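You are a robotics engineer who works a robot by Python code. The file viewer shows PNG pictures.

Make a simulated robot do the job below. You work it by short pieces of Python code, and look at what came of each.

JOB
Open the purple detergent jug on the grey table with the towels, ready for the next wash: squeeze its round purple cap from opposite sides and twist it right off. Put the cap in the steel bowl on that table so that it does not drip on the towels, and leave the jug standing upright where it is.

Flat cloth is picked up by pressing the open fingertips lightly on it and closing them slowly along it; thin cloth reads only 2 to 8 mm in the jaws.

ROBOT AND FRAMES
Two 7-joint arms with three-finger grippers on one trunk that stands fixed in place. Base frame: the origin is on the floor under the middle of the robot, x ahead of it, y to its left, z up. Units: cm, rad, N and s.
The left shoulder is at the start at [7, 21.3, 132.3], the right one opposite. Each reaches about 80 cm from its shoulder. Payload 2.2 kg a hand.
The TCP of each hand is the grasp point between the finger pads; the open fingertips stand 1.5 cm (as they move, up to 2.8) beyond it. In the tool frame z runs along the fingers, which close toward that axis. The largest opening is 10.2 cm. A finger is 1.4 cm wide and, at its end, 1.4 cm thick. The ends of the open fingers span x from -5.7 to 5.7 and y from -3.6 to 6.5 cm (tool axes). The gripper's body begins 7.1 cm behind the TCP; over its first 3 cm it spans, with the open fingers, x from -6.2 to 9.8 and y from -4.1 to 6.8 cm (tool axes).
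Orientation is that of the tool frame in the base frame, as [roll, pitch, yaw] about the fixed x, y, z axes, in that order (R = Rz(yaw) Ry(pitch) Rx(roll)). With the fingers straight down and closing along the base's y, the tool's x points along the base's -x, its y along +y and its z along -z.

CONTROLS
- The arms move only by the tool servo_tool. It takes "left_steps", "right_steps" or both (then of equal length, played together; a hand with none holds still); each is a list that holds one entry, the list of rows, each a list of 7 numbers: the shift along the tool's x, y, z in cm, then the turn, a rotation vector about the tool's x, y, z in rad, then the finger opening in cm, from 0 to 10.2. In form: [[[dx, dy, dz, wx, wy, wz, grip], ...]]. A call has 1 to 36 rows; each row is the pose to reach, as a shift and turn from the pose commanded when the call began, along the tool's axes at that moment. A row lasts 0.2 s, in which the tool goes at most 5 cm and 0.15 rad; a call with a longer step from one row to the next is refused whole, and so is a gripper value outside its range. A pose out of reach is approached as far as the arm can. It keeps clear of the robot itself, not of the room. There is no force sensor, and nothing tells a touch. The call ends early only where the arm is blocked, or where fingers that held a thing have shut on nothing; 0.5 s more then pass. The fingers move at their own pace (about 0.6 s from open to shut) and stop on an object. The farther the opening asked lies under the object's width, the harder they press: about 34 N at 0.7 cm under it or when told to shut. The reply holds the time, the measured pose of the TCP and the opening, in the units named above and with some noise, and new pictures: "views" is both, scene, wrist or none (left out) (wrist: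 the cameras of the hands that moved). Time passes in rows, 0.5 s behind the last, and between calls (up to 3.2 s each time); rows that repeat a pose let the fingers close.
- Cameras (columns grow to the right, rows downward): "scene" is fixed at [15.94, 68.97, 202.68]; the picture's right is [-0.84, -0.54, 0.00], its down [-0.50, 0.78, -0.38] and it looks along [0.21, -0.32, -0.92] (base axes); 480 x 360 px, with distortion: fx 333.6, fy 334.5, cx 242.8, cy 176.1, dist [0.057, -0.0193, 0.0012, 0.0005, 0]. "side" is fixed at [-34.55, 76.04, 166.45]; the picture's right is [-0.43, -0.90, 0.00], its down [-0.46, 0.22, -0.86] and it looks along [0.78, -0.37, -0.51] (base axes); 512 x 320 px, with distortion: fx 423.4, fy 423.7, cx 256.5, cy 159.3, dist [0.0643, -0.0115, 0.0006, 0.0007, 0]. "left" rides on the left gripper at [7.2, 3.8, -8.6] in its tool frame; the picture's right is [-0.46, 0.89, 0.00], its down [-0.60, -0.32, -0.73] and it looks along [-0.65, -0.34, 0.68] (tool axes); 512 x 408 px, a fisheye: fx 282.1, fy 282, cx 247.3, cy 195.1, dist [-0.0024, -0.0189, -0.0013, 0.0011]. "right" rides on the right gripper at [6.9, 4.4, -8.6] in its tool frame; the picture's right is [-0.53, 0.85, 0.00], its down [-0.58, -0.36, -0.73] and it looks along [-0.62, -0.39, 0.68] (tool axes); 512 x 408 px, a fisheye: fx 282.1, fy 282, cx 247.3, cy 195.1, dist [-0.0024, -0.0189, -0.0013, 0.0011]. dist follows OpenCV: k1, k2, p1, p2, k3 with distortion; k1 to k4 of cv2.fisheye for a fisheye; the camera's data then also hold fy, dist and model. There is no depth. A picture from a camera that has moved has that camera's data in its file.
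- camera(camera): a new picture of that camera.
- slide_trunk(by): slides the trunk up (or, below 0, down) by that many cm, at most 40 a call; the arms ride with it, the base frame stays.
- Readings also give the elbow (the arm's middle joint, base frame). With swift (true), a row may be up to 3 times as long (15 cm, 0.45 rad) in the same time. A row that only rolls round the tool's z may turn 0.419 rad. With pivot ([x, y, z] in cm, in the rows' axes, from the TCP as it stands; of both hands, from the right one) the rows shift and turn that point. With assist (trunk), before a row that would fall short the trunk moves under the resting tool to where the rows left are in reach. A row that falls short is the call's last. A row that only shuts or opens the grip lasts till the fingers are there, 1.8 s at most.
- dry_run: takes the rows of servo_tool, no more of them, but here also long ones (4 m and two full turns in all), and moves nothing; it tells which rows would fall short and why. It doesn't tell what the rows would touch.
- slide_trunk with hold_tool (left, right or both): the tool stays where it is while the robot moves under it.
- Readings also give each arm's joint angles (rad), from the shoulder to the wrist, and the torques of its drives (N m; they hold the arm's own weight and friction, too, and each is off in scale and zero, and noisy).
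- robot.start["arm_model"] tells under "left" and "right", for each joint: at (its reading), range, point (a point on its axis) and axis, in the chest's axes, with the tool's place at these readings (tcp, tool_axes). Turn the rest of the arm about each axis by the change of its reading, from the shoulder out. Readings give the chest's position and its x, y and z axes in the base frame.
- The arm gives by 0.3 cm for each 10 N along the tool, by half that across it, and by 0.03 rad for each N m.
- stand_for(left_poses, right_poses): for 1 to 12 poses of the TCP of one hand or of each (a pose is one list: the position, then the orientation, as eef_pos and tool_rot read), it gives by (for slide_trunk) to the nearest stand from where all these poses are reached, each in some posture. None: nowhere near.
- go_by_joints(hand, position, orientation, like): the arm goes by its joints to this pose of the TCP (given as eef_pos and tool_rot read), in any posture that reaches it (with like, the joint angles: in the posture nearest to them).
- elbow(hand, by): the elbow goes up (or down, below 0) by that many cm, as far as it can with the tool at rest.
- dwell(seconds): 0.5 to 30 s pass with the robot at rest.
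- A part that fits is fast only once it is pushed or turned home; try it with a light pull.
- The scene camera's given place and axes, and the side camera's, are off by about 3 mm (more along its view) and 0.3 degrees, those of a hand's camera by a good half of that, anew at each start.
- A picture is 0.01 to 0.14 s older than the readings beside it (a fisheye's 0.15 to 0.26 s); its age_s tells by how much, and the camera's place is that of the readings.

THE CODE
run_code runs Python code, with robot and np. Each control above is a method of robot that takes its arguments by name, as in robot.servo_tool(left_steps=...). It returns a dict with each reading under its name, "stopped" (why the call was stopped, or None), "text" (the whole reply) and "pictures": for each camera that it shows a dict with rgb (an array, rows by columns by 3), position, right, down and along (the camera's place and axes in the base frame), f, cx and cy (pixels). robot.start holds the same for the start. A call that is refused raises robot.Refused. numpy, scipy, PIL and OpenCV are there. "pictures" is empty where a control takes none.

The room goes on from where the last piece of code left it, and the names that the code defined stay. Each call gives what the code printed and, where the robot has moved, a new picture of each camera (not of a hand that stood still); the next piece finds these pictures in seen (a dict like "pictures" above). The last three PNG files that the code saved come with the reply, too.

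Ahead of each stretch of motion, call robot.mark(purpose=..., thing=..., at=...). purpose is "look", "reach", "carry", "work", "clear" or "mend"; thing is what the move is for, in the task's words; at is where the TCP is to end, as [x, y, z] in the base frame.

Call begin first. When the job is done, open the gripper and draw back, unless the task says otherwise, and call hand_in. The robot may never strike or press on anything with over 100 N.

Request:
begin()

```text
The code runs in /workdir/runs/start0.
time: 0.0
left_eef_pos: [31.36, 38.5, 140.35]
left_tool_rot: [3.141, 0.001, -3.141]
left_gripper_width: 9.97
left_joint angles: [0.195, 2.231, 0.279, 1.737, 2.332, -1.871, 0.316]
left_joint torques: [4.25, 8.89, 5.79, -4.14, 0.04, 0.14, -0.07]
left_elbow: [5.92, 44.66, 151.54]
right_eef_pos: [34.48, 6.23, 140.55]
right_tool_rot: [3.141, -0.001, 3.14]
right_gripper_width: 9.97
right_joint angles: [2.11, -0.009, -1.178, 1.358, -1.072, 2.011, -1.553]
right_joint torques: [12.1, 3.45, 4.23, -3.26, -0.1, 0.17, -0.02]
right_elbow: [32.06, -18.52, 148.7]
trunk travel left (down, up): [-86.1, 7.9]
chest position: [0.01, -0.01, 132.37]
chest axes: [[1.0, 0.0, 0.0], [0.0, 1.0, 0.0], [0.0, 0.0, 1.0]]
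at 0 s; pictures: scene, right, left, side
```

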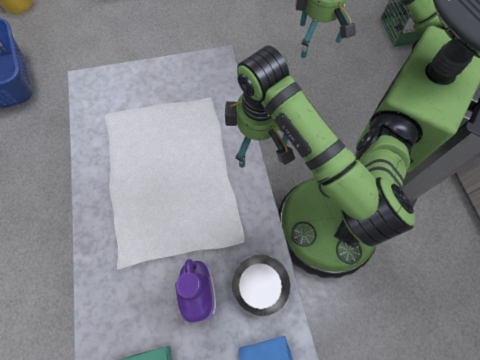

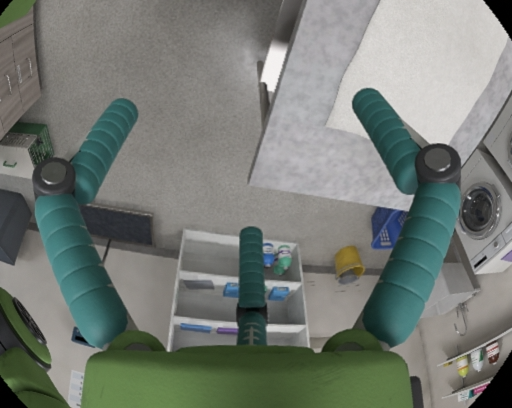

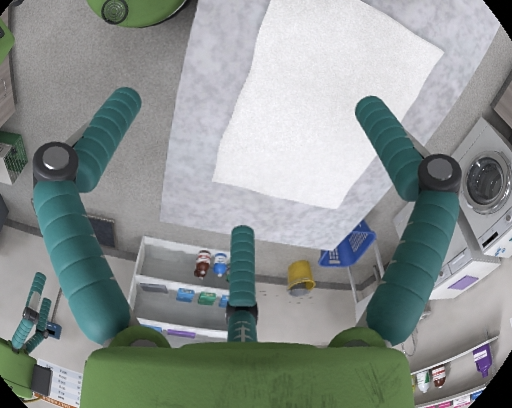

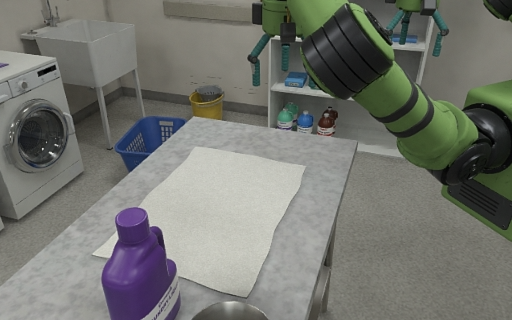

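```python
import numpy as np, cv2, json
from PIL import Image
S=robot.start
print(S.keys())
for k,v in S['pictures'].items():
    print(k,{a:(b if a!='rgb' else b.shape) for a,b in v.items()})
print(json.dumps(S['arm_model'],default=lambda o:np.array(o).tolist()))
def crop(p,box,s,name):
    im=Image.fromarray(p['rgb'] if isinstance(p,dict) else p).crop(box)
    im=im.resize((im.width*s,im.height*s),Image.BICUBIC); im.save(name)
crop(S['pictures']['scene'],(160,240,310,340),7,'a.png')
crop(S['pictures']['side'],(80,190,290,320),5,'b.png')
```

```text
dict_keys(['stopped', 'text', 'time', 'left_eef_pos', 'left_tool_rot', 'left_gripper_width', 'left_joint angles', 'left_joint torques', 'left_elbow', 'right_eef_pos', 'right_tool_rot', 'right_gripper_width', 'right_joint angles', 'right_joint torques', 'right_elbow', 'trunk travel left (down, up)', 'chest position', 'chest axes', 'pictures', 'arm_model'])
scene {'position': array([ 15.94,  68.97, 202.68]), 'right': array([-0.8402, -0.5422,  0.    ]), 'down': array([-0.5006,  0.7758, -0.3842]), 'along': array([ 0.2083, -0.3228, -0.9233]), 'f': 333.6, 'cx': 242.8, 'cy': 176.1, 'fy': 334.5, 'dist': array([ 0.057 , -0.0193,  0.0012,  0.0005,  0.    ]), 'model': 'radial', 'age_s': 0.033, 'rgb': (360, 480, 3)}
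right {'position': array([ 27.49,  10.54, 149.16]), 'right': array([0.535 , 0.8448, 0.0013]), 'down': array([ 0.5753, -0.3654,  0.7318]), 'along': array([ 0.6188, -0.3907, -0.6815]), 'f': 282.1, 'cx': 247.3, 'cy': 195.1, 'fy': 282.0, 'dist': array([-0.0024, -0.0189, -0.0013,  0.0011]), 'model': 'fisheye', 'age_s': 0.193, 'rgb': (408, 512, 3)}
left {'position': array([ 24.08,  42.47, 148.82]), 'right': array([4.658e-01, 8.850e-01, 1.000e-04]), 'down': array([ 0.6043, -0.3182,  0.7304]), 'along': array([ 0.6464, -0.3401, -0.683 ]), 'f': 282.1, 'cx': 247.3, 'cy': 195.1, 'fy': 282.0, 'dist': array([-0.0024, -0.0189, -0.0013,  0.0011]), 'model': 'fisheye', 'age_s': 0.208, 'rgb': (408, 512, 3)}
side {'position': array([-34.55,  76.04, 166.45]), 'right': array([-0.4344, -0.9007,  0.    ]), 'down': array([-0.4577,  0.2208, -0.8613]), 'along': array([ 0.7757, -0.3742, -0.5082]), 'f': 423.4, 'cx': 256.5, 'cy': 159.3, 'fy': 423.7, 'dist': array([ 0.0643, -0.0115,  0.0006,  0.0007,  0.    ]), 'model': 'radial', 'age_s': 0.051, 'rgb': (320, 512, 3)}
{"left": {"at": [0.196, 2.23105, 0.27855, 1.73713, 2.33228, -1.87012, 0.31608], "range": [[-1.15192, 2.96706], [-0.40143, 2.56563], [-2.56563, 2.56563], [0.03491, 2.51327], [-2.86234, 2.86234], [-2.00713, 2.00713], [-3.00197, 3.00197]], "point": [[7.0, 14.62, 0.0], [7.0, 21.33, 0.0], [5.92, 28.48, 5.44], [5.99, 44.67, 19.29], [14.17, 44.18, 23.82], [31.36, 38.55, 29.4], [31.36, 38.55, 23.9]], "axis": [[0.0, -1.0, 0.0], [0.9809, 0.0, 0.1947], [0.1194, -0.7899, -0.6015], [0.4176, 0.5896, -0.6914], [-0.9081, 0.2971, -0.2951], [-0.3109, -0.9504, -0.0003], [-0.0003, -0.0003, 1.0]], "slides": [false, false, false, false, false, false, false], "tcp": [31.37, 38.56, 8.05], "tool_axes": [[-1.0, 0.0, -0.0003], [0.0, 1.0, 0.0003], [0.0003, 0.0003, -1.0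]]}, "right": {"at": [2.10993, -0.00785, -1.17757, 1.35717, -1.07233, 2.00992, -1.55299], "range": [[-1.15192, 2.96706], [-0.40143, 2.56563], [-2.56563, 2.56563], [0.03491, 2.51327], [-2.86234, 2.86234], [-2.00713, 2.00713], [-3.00197, 3.00197]], "point": [[7.0, -14.62, 0.0], [7.0, -21.33, 0.0], [14.77, -21.25, 4.65], [32.3, -18.43, 16.42], [34.69, -10.92, 21.46], [34.38, 6.2, 29.54], [34.38, 6.21, 24.04]], "axis": [[0.0, -1.0, 0.0], [0.5134, 0.0, -0.8582], [0.8581, 0.0079, 0.5134], [-0.4716, -0.3832, 0.7942], [-0.0164, 0.9043, 0.4266], [-0.9998, -0.018, -0.0003], [0.0003, 0.0015, -1.0]], "slides": [false, false, false, false, false, false, false], "tcp": [34.38, 6.23, 8.19], "tool_axes": [[-1.0, -0.0003, -0.0003], [-0.0003, 1.0, 0.0015], [0.0003, 0.0015, -1.0]]}}
at 0 s; pictures: a.png, b.png
```

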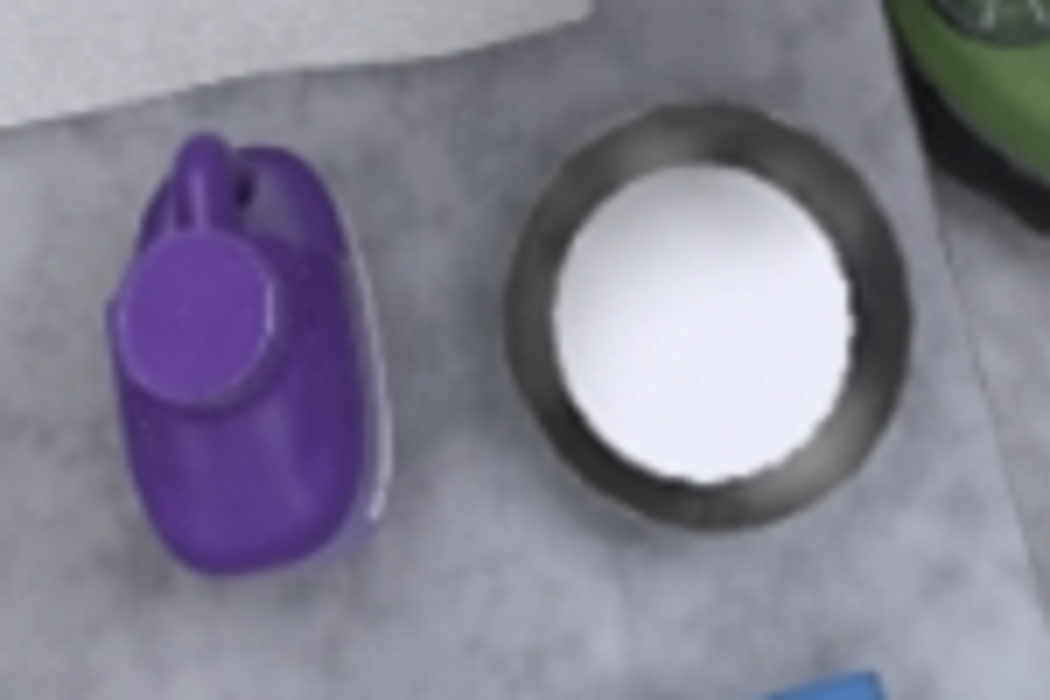

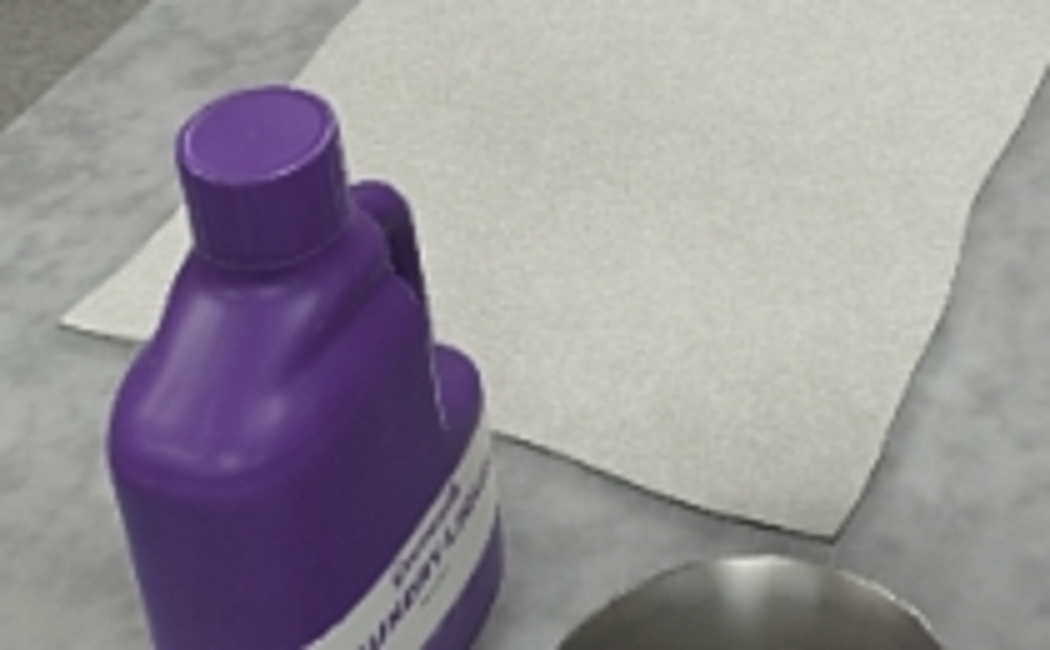

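```python
from scipy.spatial.transform import Rotation as Rot
def K(p): return np.array([[p['f'],0,p['cx']],[0,p['fy'],p['cy']],[0,0,1.]])
def CR(p): return np.array([p['right'],p['down'],p['along']]).T
def ray(p,uv):
    pts=np.array(uv,float).reshape(-1,1,2)
    if p['model']=='fisheye': n=cv2.fisheye.undistortPoints(pts,K(p),np.array(p['dist']))
    else: n=cv2.undistortPoints(pts,K(p),np.array(p['dist']))
    n=n.reshape(-1,2); d=np.c_[n,np.ones(len(n))]@CR(p).T
    d/=np.linalg.norm(d,axis=1)[:,None]
    return d if len(d)>1 else d[0]
def proj(p,X):
    X=np.array(X,float).reshape(-1,3); c=(X-p['position'])@CR(p)
    if p['model']=='fisheye':
        r=np.hypot(c[:,0],c[:,1]); th=np.arctan2(r,c[:,2]); k=p['dist']
        td=th*(1+k[0]*th**2+k[1]*th**4+k[2]*th**6+k[3]*th**8)
        u=np.c_[p['f']*td*c[:,0]/r+p['cx'],p['fy']*td*c[:,1]/r+p['cy']]
    else: u=cv2.projectPoints(c.reshape(-1,1,3),np.zeros(3),np.zeros(3),K(p),np.array(p['dist']))[0].reshape(-1,2)
    return u
def tri(*obs):
    A=np.zeros((3,3));b=np.zeros(3)
    for p,uv in obs:
        d=ray(p,uv);M=np.eye(3)-np.outer(d,d);A+=M;b+=M@p['position']
    X=np.linalg.solve(A,b)
    return X.round(2),[ (proj(p,X)[0]-uv).round(1) for p,uv in obs]
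def onz(p,uv,z):
    d=ray(p,uv);return p['position']+d*((z-p['position'][2])/d[...,2:3])
def avg(cam,n=8):
    ps=[robot.camera(camera=cam)['pictures'][cam] for i in range(n)]
    p=dict(ps[-1]);p['rgb']=np.mean([q['rgb'] for q in ps],0).round().astype(np.uint8)
    for k in ['position','right','down','along']: p[k]=np.mean([q[k] for q in ps],0)
    return p
sc=avg('scene');sd=avg('side');L0=avg('left',3);R0=avg('right',3)
def up(x,y,x0,y0,s): return np.array([(x+.5)/s-.5+x0,(y+.5)/s-.5+y0])
print('cap',tri((sc,up(195,317,160,240,7)),(sd,up(258,135,80,190,5))))
print('towel',tri((sc,(244,242)),(sd,(246.5,297.5))))
print('towel',tri((sc,(117,268)),(sd,(92,254)),(L0,(444,51))))
print('towel',tri((sc,(106,114)),(sd,(195,147)),(L0,(336,209))))
print('towel',tri((sc,(212,98)),(sd,(306,166)),(L0,(213,181)),(R0,(327,125))))
print('table',tri((sc,(68,71)),(sd,(193,117))))
print('table',tri((sc,(232,45)),(sd,(357,141)),(L0,(160,221)),(R0,(248,182))))
crop(sc,(0,0,480,360),3,'a.png');crop(sd,(0,0,512,320),3,'b.png')
print(robot.camera(camera='side')['text'])
```

```text
cap (array([ 30.9 ,  70.09, 117.99]), [array([ 0.7, -0.8]), array([-1.3,  0.3])])
towel (array([27.96, 48.95, 89.37]), [array([ 1., -1.]), array([-2. ,  0.5])])
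towel (array([57.46, 78.64, 90.16]), [array([2.1, 0.8]), array([-1.5,  0.3]), array([0.2, 2.6])])
towel (array([101.28,  36.2 ,  89.12]), [array([0.4, 0. ]), array([0.1, 0.7]), array([0.5, 0.9])])
towel (array([69.65,  7.49, 90.58]), [array([ 1.5, -0.5]), array([-1.4,  0.7]), array([0.6, 0.7]), array([-0.2,  0.2])])
table (array([128.8 ,  28.34,  88.62]), [array([ 0.9, -0.7]), array([-1. ,  0.2])])
table (array([ 78.19, -20.77,  89.25]), [array([ 2.5, -0.2]), array([-0.8,  1.4]), array([1.1, 0.2]), array([1.3, 2.3])])
taken
at 0 s; pictures: a.png, b.png
```

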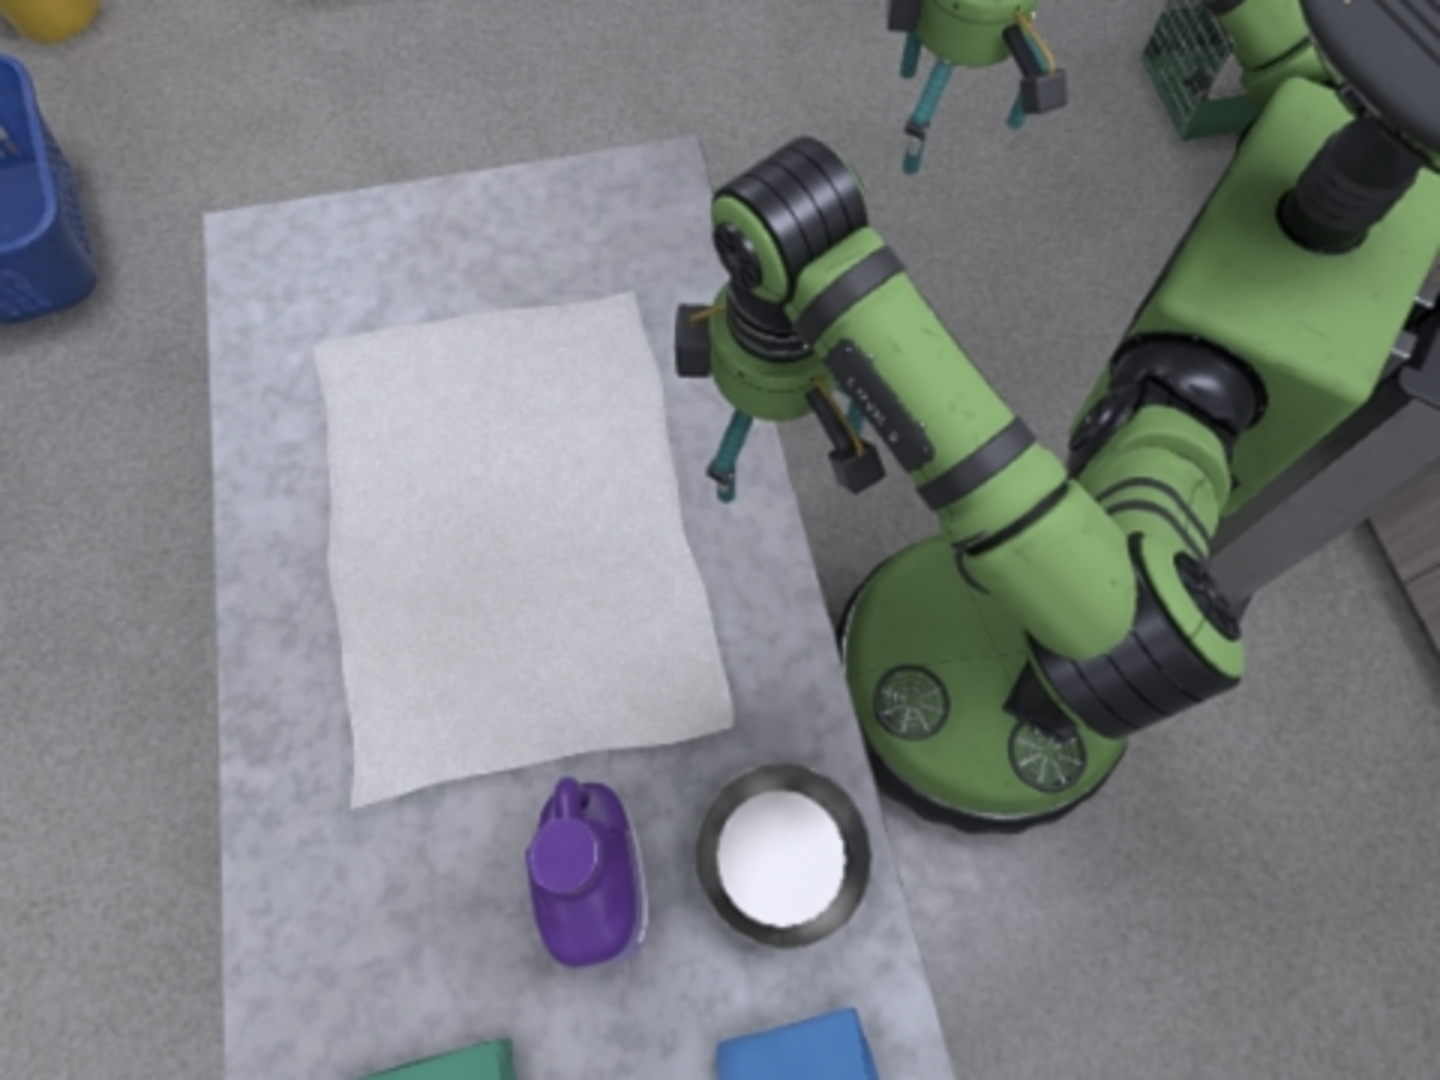

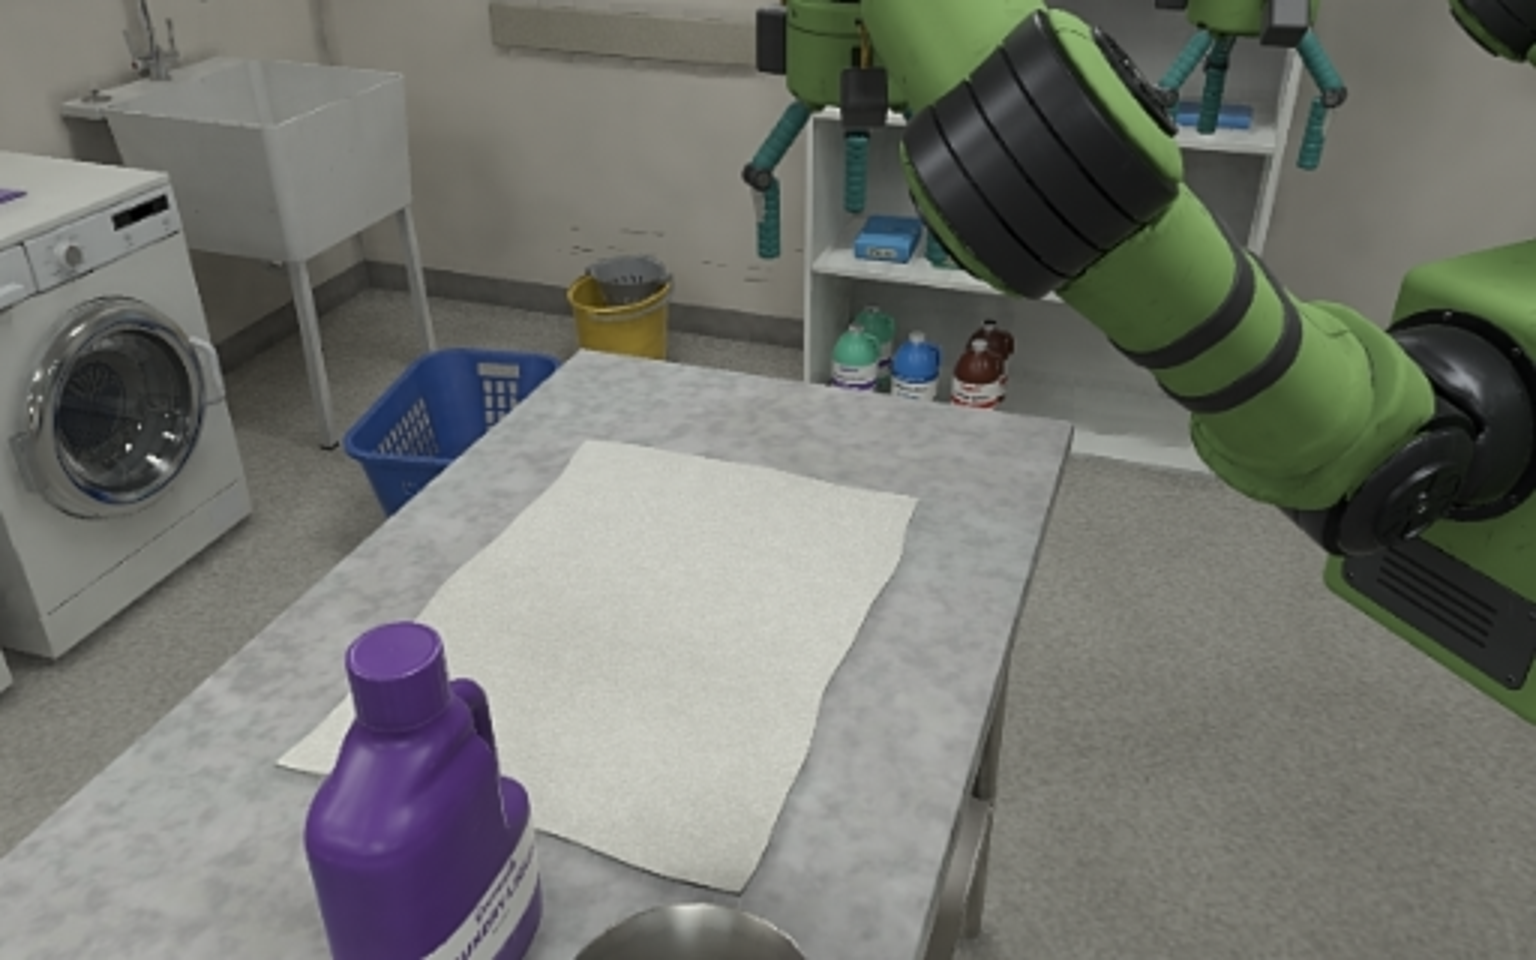

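```python
crop(sc,(170,252,225,327),14,'a.png');crop(sd,(100,200,180,270),14,'b.png');crop(sd,(180,290,280,320),12,'c.png')
AM=S['arm_model']
def fk(q,side='left',chest=np.array([0,0,132.35]),full=False):
    m=AM[side];R=np.eye(3);t=np.zeros(3);pts=[]
    for i in range(7):
        a=np.array(m['axis'][i]);a/=np.linalg.norm(a);p=np.array(m['point'][i])
        pts.append(R@p+t+chest)
        Ri=Rot.from_rotvec(a*(q[i]-m['at'][i])).as_matrix()
        t=t+R@(p-Ri@p);R=R@Ri
    P=R@np.array(m['tcp'])+t+chest;RR=R@np.array(m['tool_axes']).T
    return (P,RR,np.array(pts)) if full else (P,RR)
print(fk(S['left_joint angles']))
print('handle',tri((sc,up(203,150,160,240,7)),(sd,up(385,195,80,190,5))))
from scipy.optimize import minimize,least_squares
for tgt in [(35,65,110),(32,63,103)]:
    best=min((minimize(lambda q:np.linalg.norm(fk(q[:7],'right',np.array([0,0,q[7]]))[0]-tgt),np.r_[[np.random.uniform(*r) for r in AM['right']['range']],120],bounds=AM['right']['range']+[[60,140]]) for i in range(10)),key=lambda r:r.fun)
    print(tgt,best.fun,best.x.round(2))
print(robot.stand_for(right_poses=[[34,63,108,-1.57,0,-0.3]])['text'])
```

```text
(array([ 31.36534594,  38.56607295, 140.38665729]), array([[-9.99999506e-01,  1.88377073e-04, -1.02100209e-03],
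       [ 1.87492521e-04,  9.99999725e-01,  7.78247247e-04],
       [ 1.02114825e-03,  7.78055270e-04, -9.99999266e-01]]))
handle (array([ 35.76,  65.17, 109.73]), [array([ 0.6, -0.6]), array([-1.1,  0.2])])
(35, 65, 110) 22.56993043461159 [ 1.57e+00 -4.00e-01 -1.57e+00  1.25e+00  0.00e+00 -1.00e-01  1.60e-01
  1.10e+02]
(32, 63, 103) 20.55704853015996 [ 1.220e+00 -4.000e-01 -1.570e+00  1.270e+00  0.000e+00 -1.000e-01
  1.000e-01  1.122e+02]
by: None
at 0 s; pictures: scene, side, a.png, b.png, c.png
```

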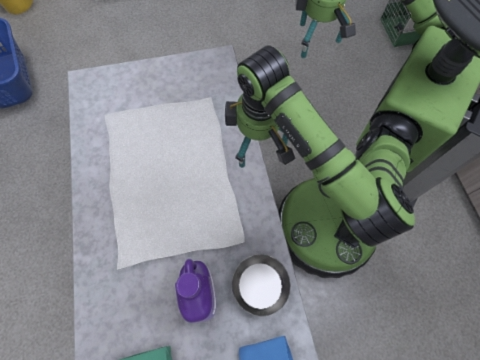

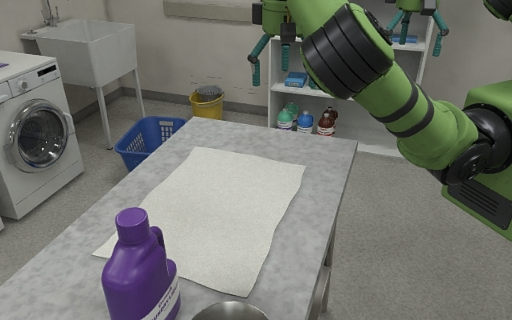

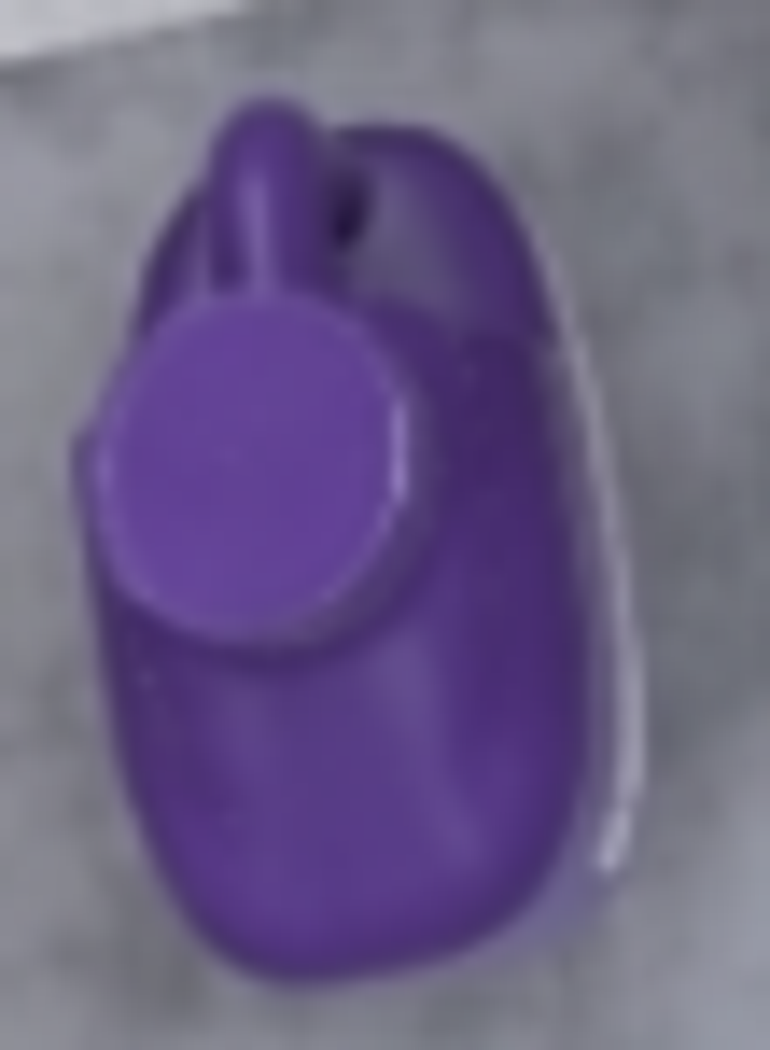

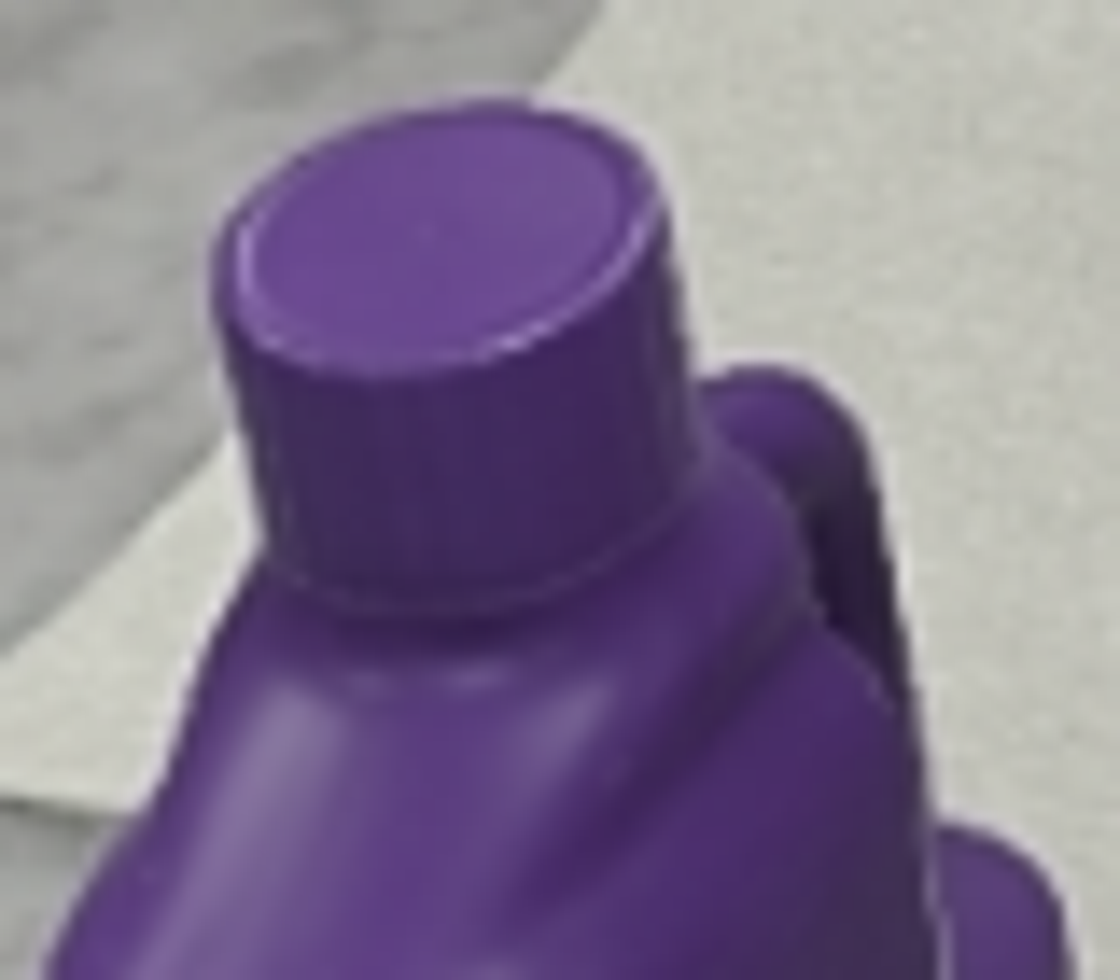

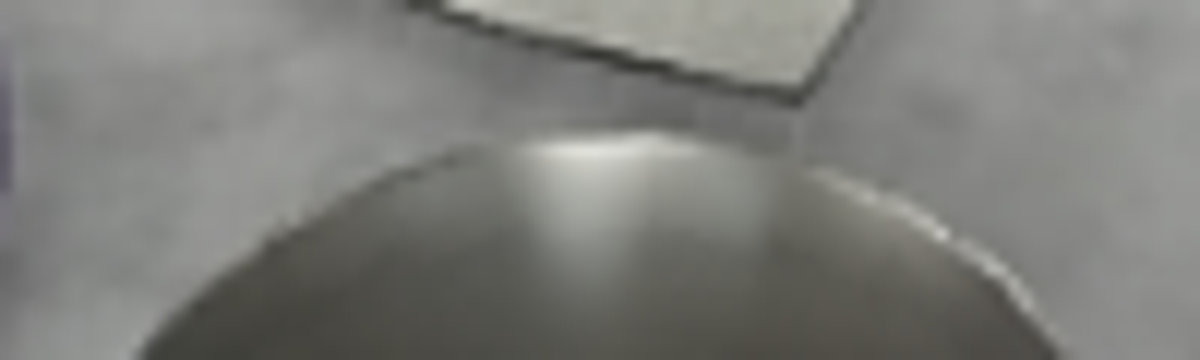

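```python
def circfit(obs,x0):
    def f(x):
        r=[]
        for p,uv in obs:
            t=np.linspace(0,2*np.pi,721)
            c=proj(p,np.c_[x[0]+x[3]*np.cos(t),x[1]+x[3]*np.sin(t),np.full_like(t,x[2])]).astype(np.float32)
            X=onz(p,uv,x[2]); r+=list(np.hypot(X[:,0]-x[0],X[:,1]-x[1])-x[3])
        return np.array(r)
    s=least_squares(f,x0);return s.x.round(2),np.abs(s.fun).max().round(2)
U=lambda L,x0,y0,s:np.array([up(x,y,x0,y0,s) for x,y in L])
print('cap centre',tri((sc,up(252,465,170,252,14)),(sd,up(438,238,100,200,14))))
print('cap',circfit([(sc,U([(95,480),(130,360),(270,288),(385,360),(410,450),(360,590),(240,645),(130,590)],170,252,14)),(sd,U([(222,275),(300,155),(480,100),(620,135),(662,200),(560,325),(390,378),(270,345)],100,200,14))],[31,70,118,2.7]))
print('bowl',circfit([(sc,U([(503,315),(560,165),(705,100),(850,160),(913,320),(860,465),(715,533),(570,470)],160,240,7)),(sd,U([(140,355),(270,238),(450,155),(650,132),(830,172),(990,262),(1060,355)],180,290,12))],[13,63,96,9]))
X=onz(sc,U([(553,320),(595,210),(700,163),(810,207),(853,322),(810,438),(705,484),(600,438)],160,240,7),89.7);print(X.mean(0),np.linalg.norm(X-X.mean(0),axis=1))
def overlay(p,circs,box,s,name,pts=()):
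    im=np.array(Image.fromarray(p['rgb']).crop(box).resize(((box[2]-box[0])*s,(box[3]-box[1])*s),Image.BICUBIC))
    t=np.linspace(0,2*np.pi,73)
    for x in circs:
        c=proj(p,np.c_[x[0]+x[3]*np.cos(t),x[1]+x[3]*np.sin(t),np.full_like(t,x[2])])
        for u in (c+.5-box[:2])*s-.5: cv2.circle(im,tuple(int(round(a)) for a in u),1,(255,255,0),-1)
    for X in pts:
        u=(proj(p,X)[0]+.5-box[:2])*s-.5; cv2.circle(im,tuple(int(round(a)) for a in u),3,(255,0,0),-1)
    Image.fromarray(im).save(name);return im
overlay(sd,[(30.9,69.9,118,2.8),(30.9,69.9,113.6,2.85)],(100,200,180,270),12,'a.png')
# helpers
def Rdown(yaw): return Rot.from_euler('xyz',[np.pi,0,yaw]).as_matrix()
cmd={'p':np.array([31.37,38.54,140.38]),'yaw':np.pi}
def rows_for(way):
    R=Rdown(cmd['yaw']);return [[*(R.T@(np.array(p)-cmd['p'])).tolist(),0,0,float(-(y-cmd['yaw'])),float(g)] for p,y,g in way]
def ik(p,R,q0):
    lo,hi=np.array(AM['left']['range']).T
    def f(q):
        P,RR=fk(q);return np.r_[(P-p),30*Rot.from_matrix(RR@R.T).as_rotvec(),0.05*(q-q0)]
    s=least_squares(f,np.clip(q0,lo+1e-3,hi-1e-3),bounds=(lo,hi));return s.x,np.linalg.norm(s.fun[:6])
q=np.array(S['left_joint angles'])
for a in np.linspace(0,1,6):
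    q,e=ik(cmd['p']*(1-a)+a*np.array([30.9,70,125]),Rdown(np.pi),q);print(q.round(2),round(e,2))
q,e=ik(np.array([30.9,70,116]),Rdown(np.pi),q);print(q.round(2),e)
q,e=ik(np.array([30.9,70,116]),Rdown(np.pi+.5),q);print(q.round(2),e)
```

```text
cap centre (array([ 30.89,  70.1 , 118.02]), [array([ 0.6, -0.6]), array([-1. ,  0.2])])
cap (array([ 30.89,  70.07, 118.1 ,   2.8 ]), np.float64(0.29))
bowl (array([16.26, 57.94, 94.71,  8.99]), np.float64(0.35))
[16.2560529  58.29442031 89.7       ] [6.88666629 6.92576447 6.97554406 7.14112049 6.86090724 6.82089018
 6.85604124 6.87675286]
[ 0.2   2.23  0.28  1.74  2.33 -1.87  0.32] 0.0
[ 0.28  2.1   0.14  1.69  2.16 -1.9   0.18] 0.0
[ 0.36  2.   -0.01  1.58  2.   -1.91  0.01] 0.0
[ 0.37  1.94 -0.12  1.42  1.88 -1.88 -0.2 ] 0.0
[ 0.23  1.89 -0.1   1.17  1.81 -1.82 -0.43] 0.0
[-0.24  1.92  0.07  0.76  1.93 -1.7  -0.73] 0.0
[-0.09  1.76 -0.1   0.93  1.84 -1.53 -0.65] 0.00031598917343034883
[-0.1   1.78 -0.13  0.93  1.88 -1.52 -0.15] 9.752954536755902e-05
at 0 s; pictures: a.png
```

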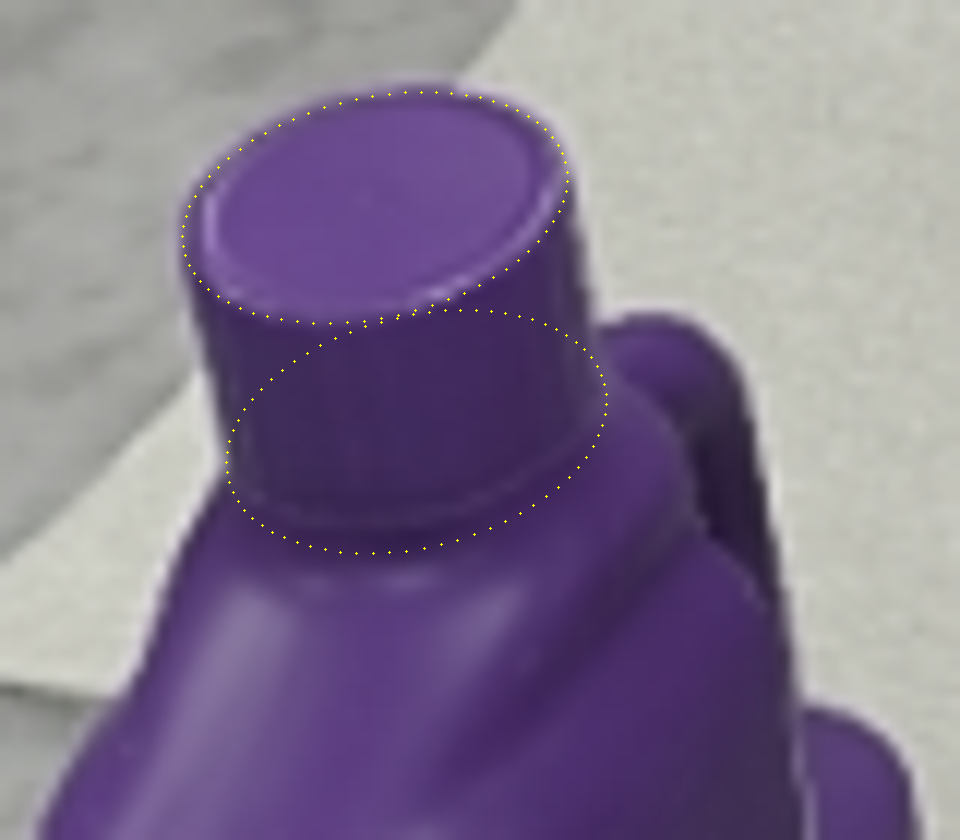

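```python
def prof(n,r=0.22):
    t=(np.arange(n)+.5)/n;v=np.minimum(1,np.minimum(t,1-t)/r);return np.cumsum(v)/v.sum()
def go(way,views='none',**k):
    r=robot.servo_tool(left_steps=[rows_for(way)],views=views,**k)
    cmd['p']=np.array(way[-1][0],float);cmd['yaw']=way[-1][1];cmd['g']=way[-1][2]
    print('\n'.join(l for l in r['text'].split('\n') if not l.startswith(('right','chest axes'))));return r
p0=cmd['p'].copy();p1=np.array([30.9,70.1,123.5]);y1=np.pi-2.1
pc=np.array([31,66,134.])
way=[((1-a)**2*p0+2*a*(1-a)*pc+a*a*p1,np.pi+(y1-np.pi)*a,10.0) for a in prof(20)]
d=robot.dry_run(left_steps=[rows_for(way)]);print(d['text'])
print({k:v for k,v in d.items() if k not in('text','pictures')})
```

```text
every row is in reach
{'stopped': None, 'every row is in reach': ''}
at 0 s; pictures: scene, side
```

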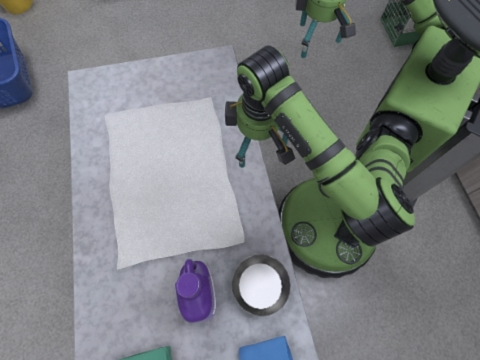

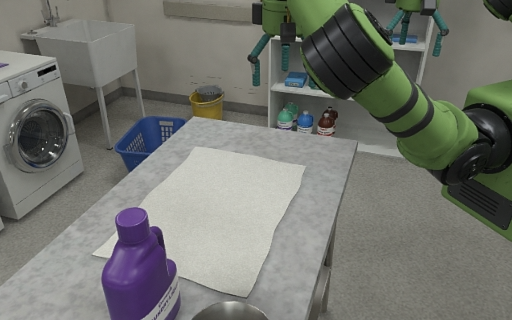

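```python
robot.mark(purpose='reach',thing='round purple cap of the detergent jug',at=p1.tolist())
r=go(way)
L1=avg('left',5);sd1=avg('side',6);sc1=avg('scene',6)
overlay(L1,[(30.9,70.1,118,2.8),(30.9,70.1,114.1,2.8)],(130,0,380,200),4,'a.png')
crop(sd1,(60,100,220,280),6,'b.png')
```

```text
time: 4.4
left_eef_pos: [30.83, 70.13, 123.44]
left_tool_rot: [-3.137, 0.004, 1.044]
left_gripper_width: 9.97
left_joint angles: [-0.23, 1.878, 0.101, 0.785, 1.88, -1.688, -2.815]
left_joint torques: [4.98, 17.0, 5.87, -2.56, 0.18, 0.32, -0.14]
left_elbow: [11.95, 50.05, 140.96]
left joints allow a turn about the tool's z of: [0.175, -6.109]
trunk travel left (down, up): [-86.1, 7.9]
chest position: [0.0, 0.01, 132.35]
at 4 s; pictures: scene, left, side, a.png, b.png
```

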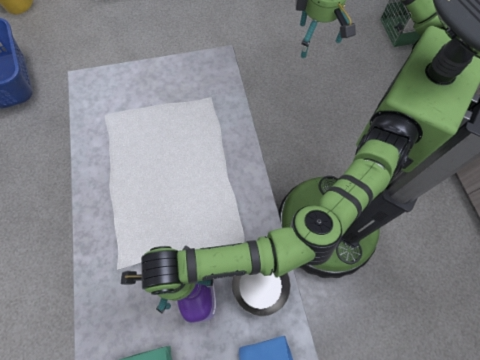

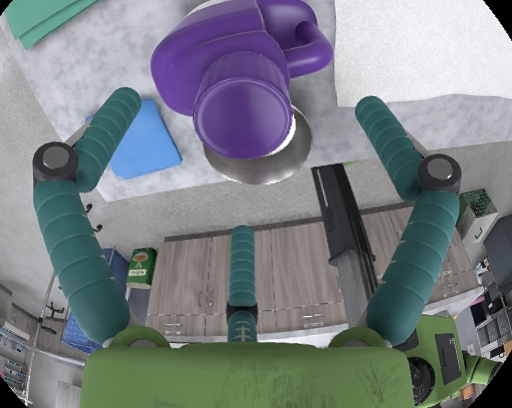

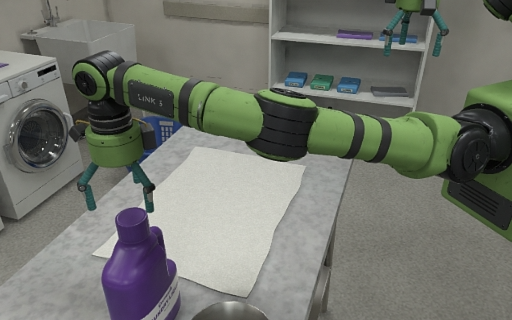

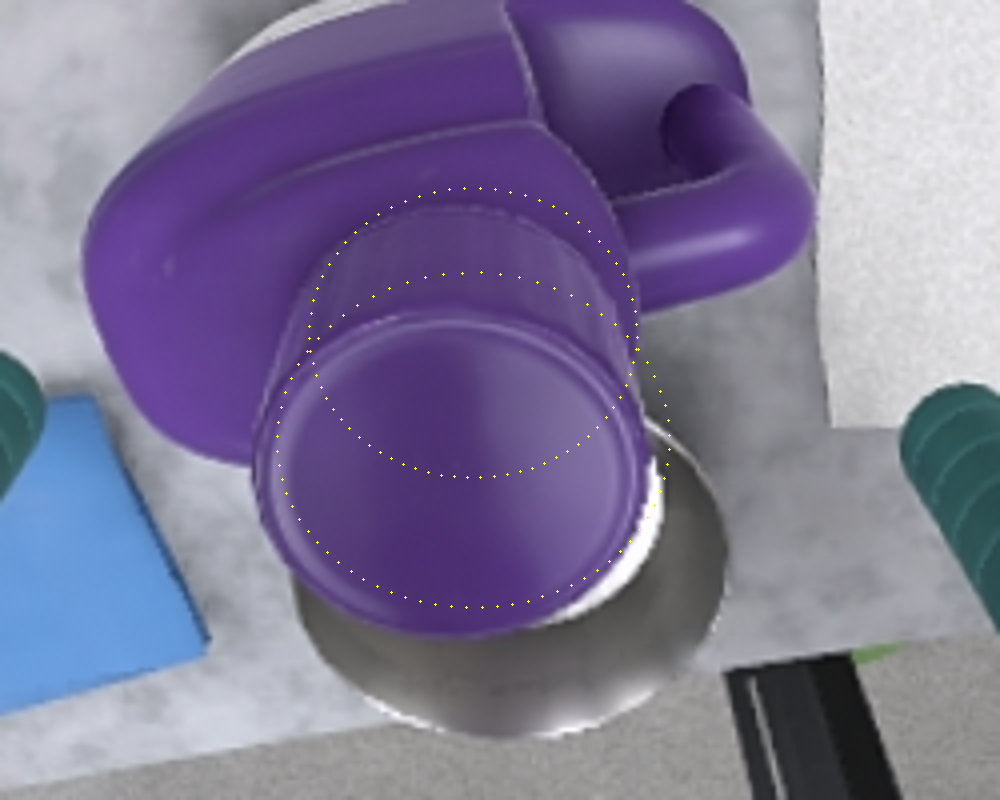

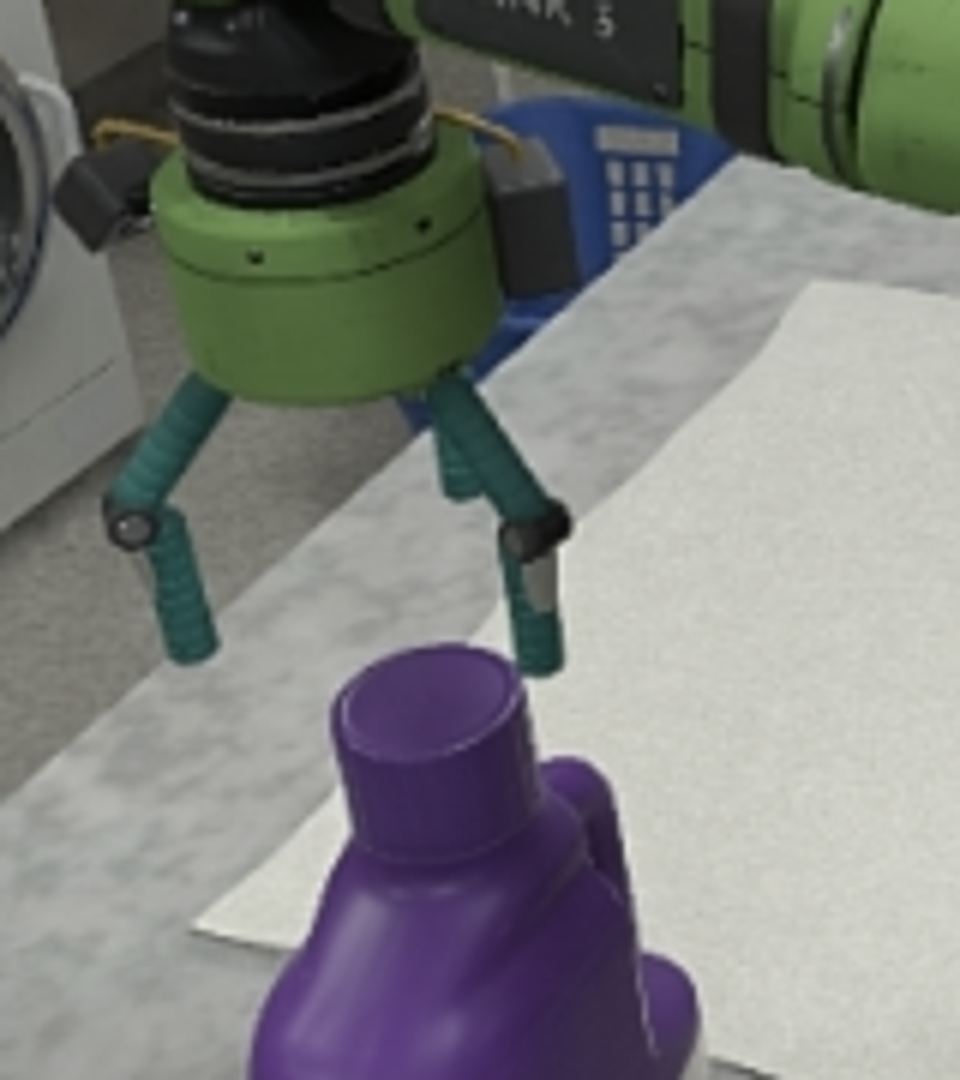

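```python
capL=U([(254,470),(285,380),(350,325),(450,304),(550,330),(620,390),(648,470),(625,555),(550,620),(450,638),(350,620),(280,555)],130,0,4)
print(circfit([(L1,capL),(sd,U([(222,275),(300,155),(480,100),(620,135),(662,200),(560,325),(390,378),(270,345)],100,200,14))],[31,70,118,2.7]))
for z in [117.6,118,118.4,118.8]:
    X=onz(L1,capL,z);s=least_squares(lambda x:np.hypot(X[:,0]-x[0],X[:,1]-x[1])-x[2],[31,70,2.8]);print(z,s.x.round(2),np.abs(s.fun).max().round(2),onz(sd,up(438,238,100,200,14),z).round(2),onz(sc,up(252,465,170,252,14),z).round(2))
print({k:L1[k] for k in ['position','right','down','along']})
# fingertips
rs=[robot.camera(camera='side') for i in range(2)];print(rs[0].keys())
P=np.array([30.87,70.11,123.47]);R=Rdown(y1)
tips=[P+R@np.array([5.8*np.cos(a),5.8*np.sin(a),z]) for a in np.radians([90,210,330]) for z in (1.5,0.8,0)]
overlay(L1,[],(0,50,512,350),3,'a.png',tips)
overlay(sd1,[],(60,150,180,250),10,'b.png',tips)
crop(L1,(180,35,310,175),8,'c.png')
```

```text
(array([ 30.46,  70.08, 118.39,   2.8 ]), np.float64(0.28))
117.6 [30.02 69.95  2.98] 0.06 [ 31.43  69.87 117.6 ] [ 30.99  70.29 117.6 ]
118 [30.23 70.07  2.9 ] 0.06 [ 30.89  69.92 118.  ] [ 30.92  70.29 118.  ]
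118.4 [30.45 70.2   2.81] 0.06 [ 30.35  69.97 118.4 ] [ 30.85  70.28 118.4 ]
118.8 [30.67 70.33  2.73] 0.06 [ 29.81  70.02 118.8 ] [ 30.78  70.28 118.8 ]
{'position': array([ 37.86,  74.49, 131.99]), 'right': array([ 0.5321, -0.8467, -0.0013]), 'down': array([-0.5756, -0.3629,  0.7329]), 'along': array([-0.621 , -0.3892, -0.6804])}
dict_keys(['stopped', 'text', 'taken', 'pictures'])
at 4 s; pictures: a.png, b.png, c.png
```

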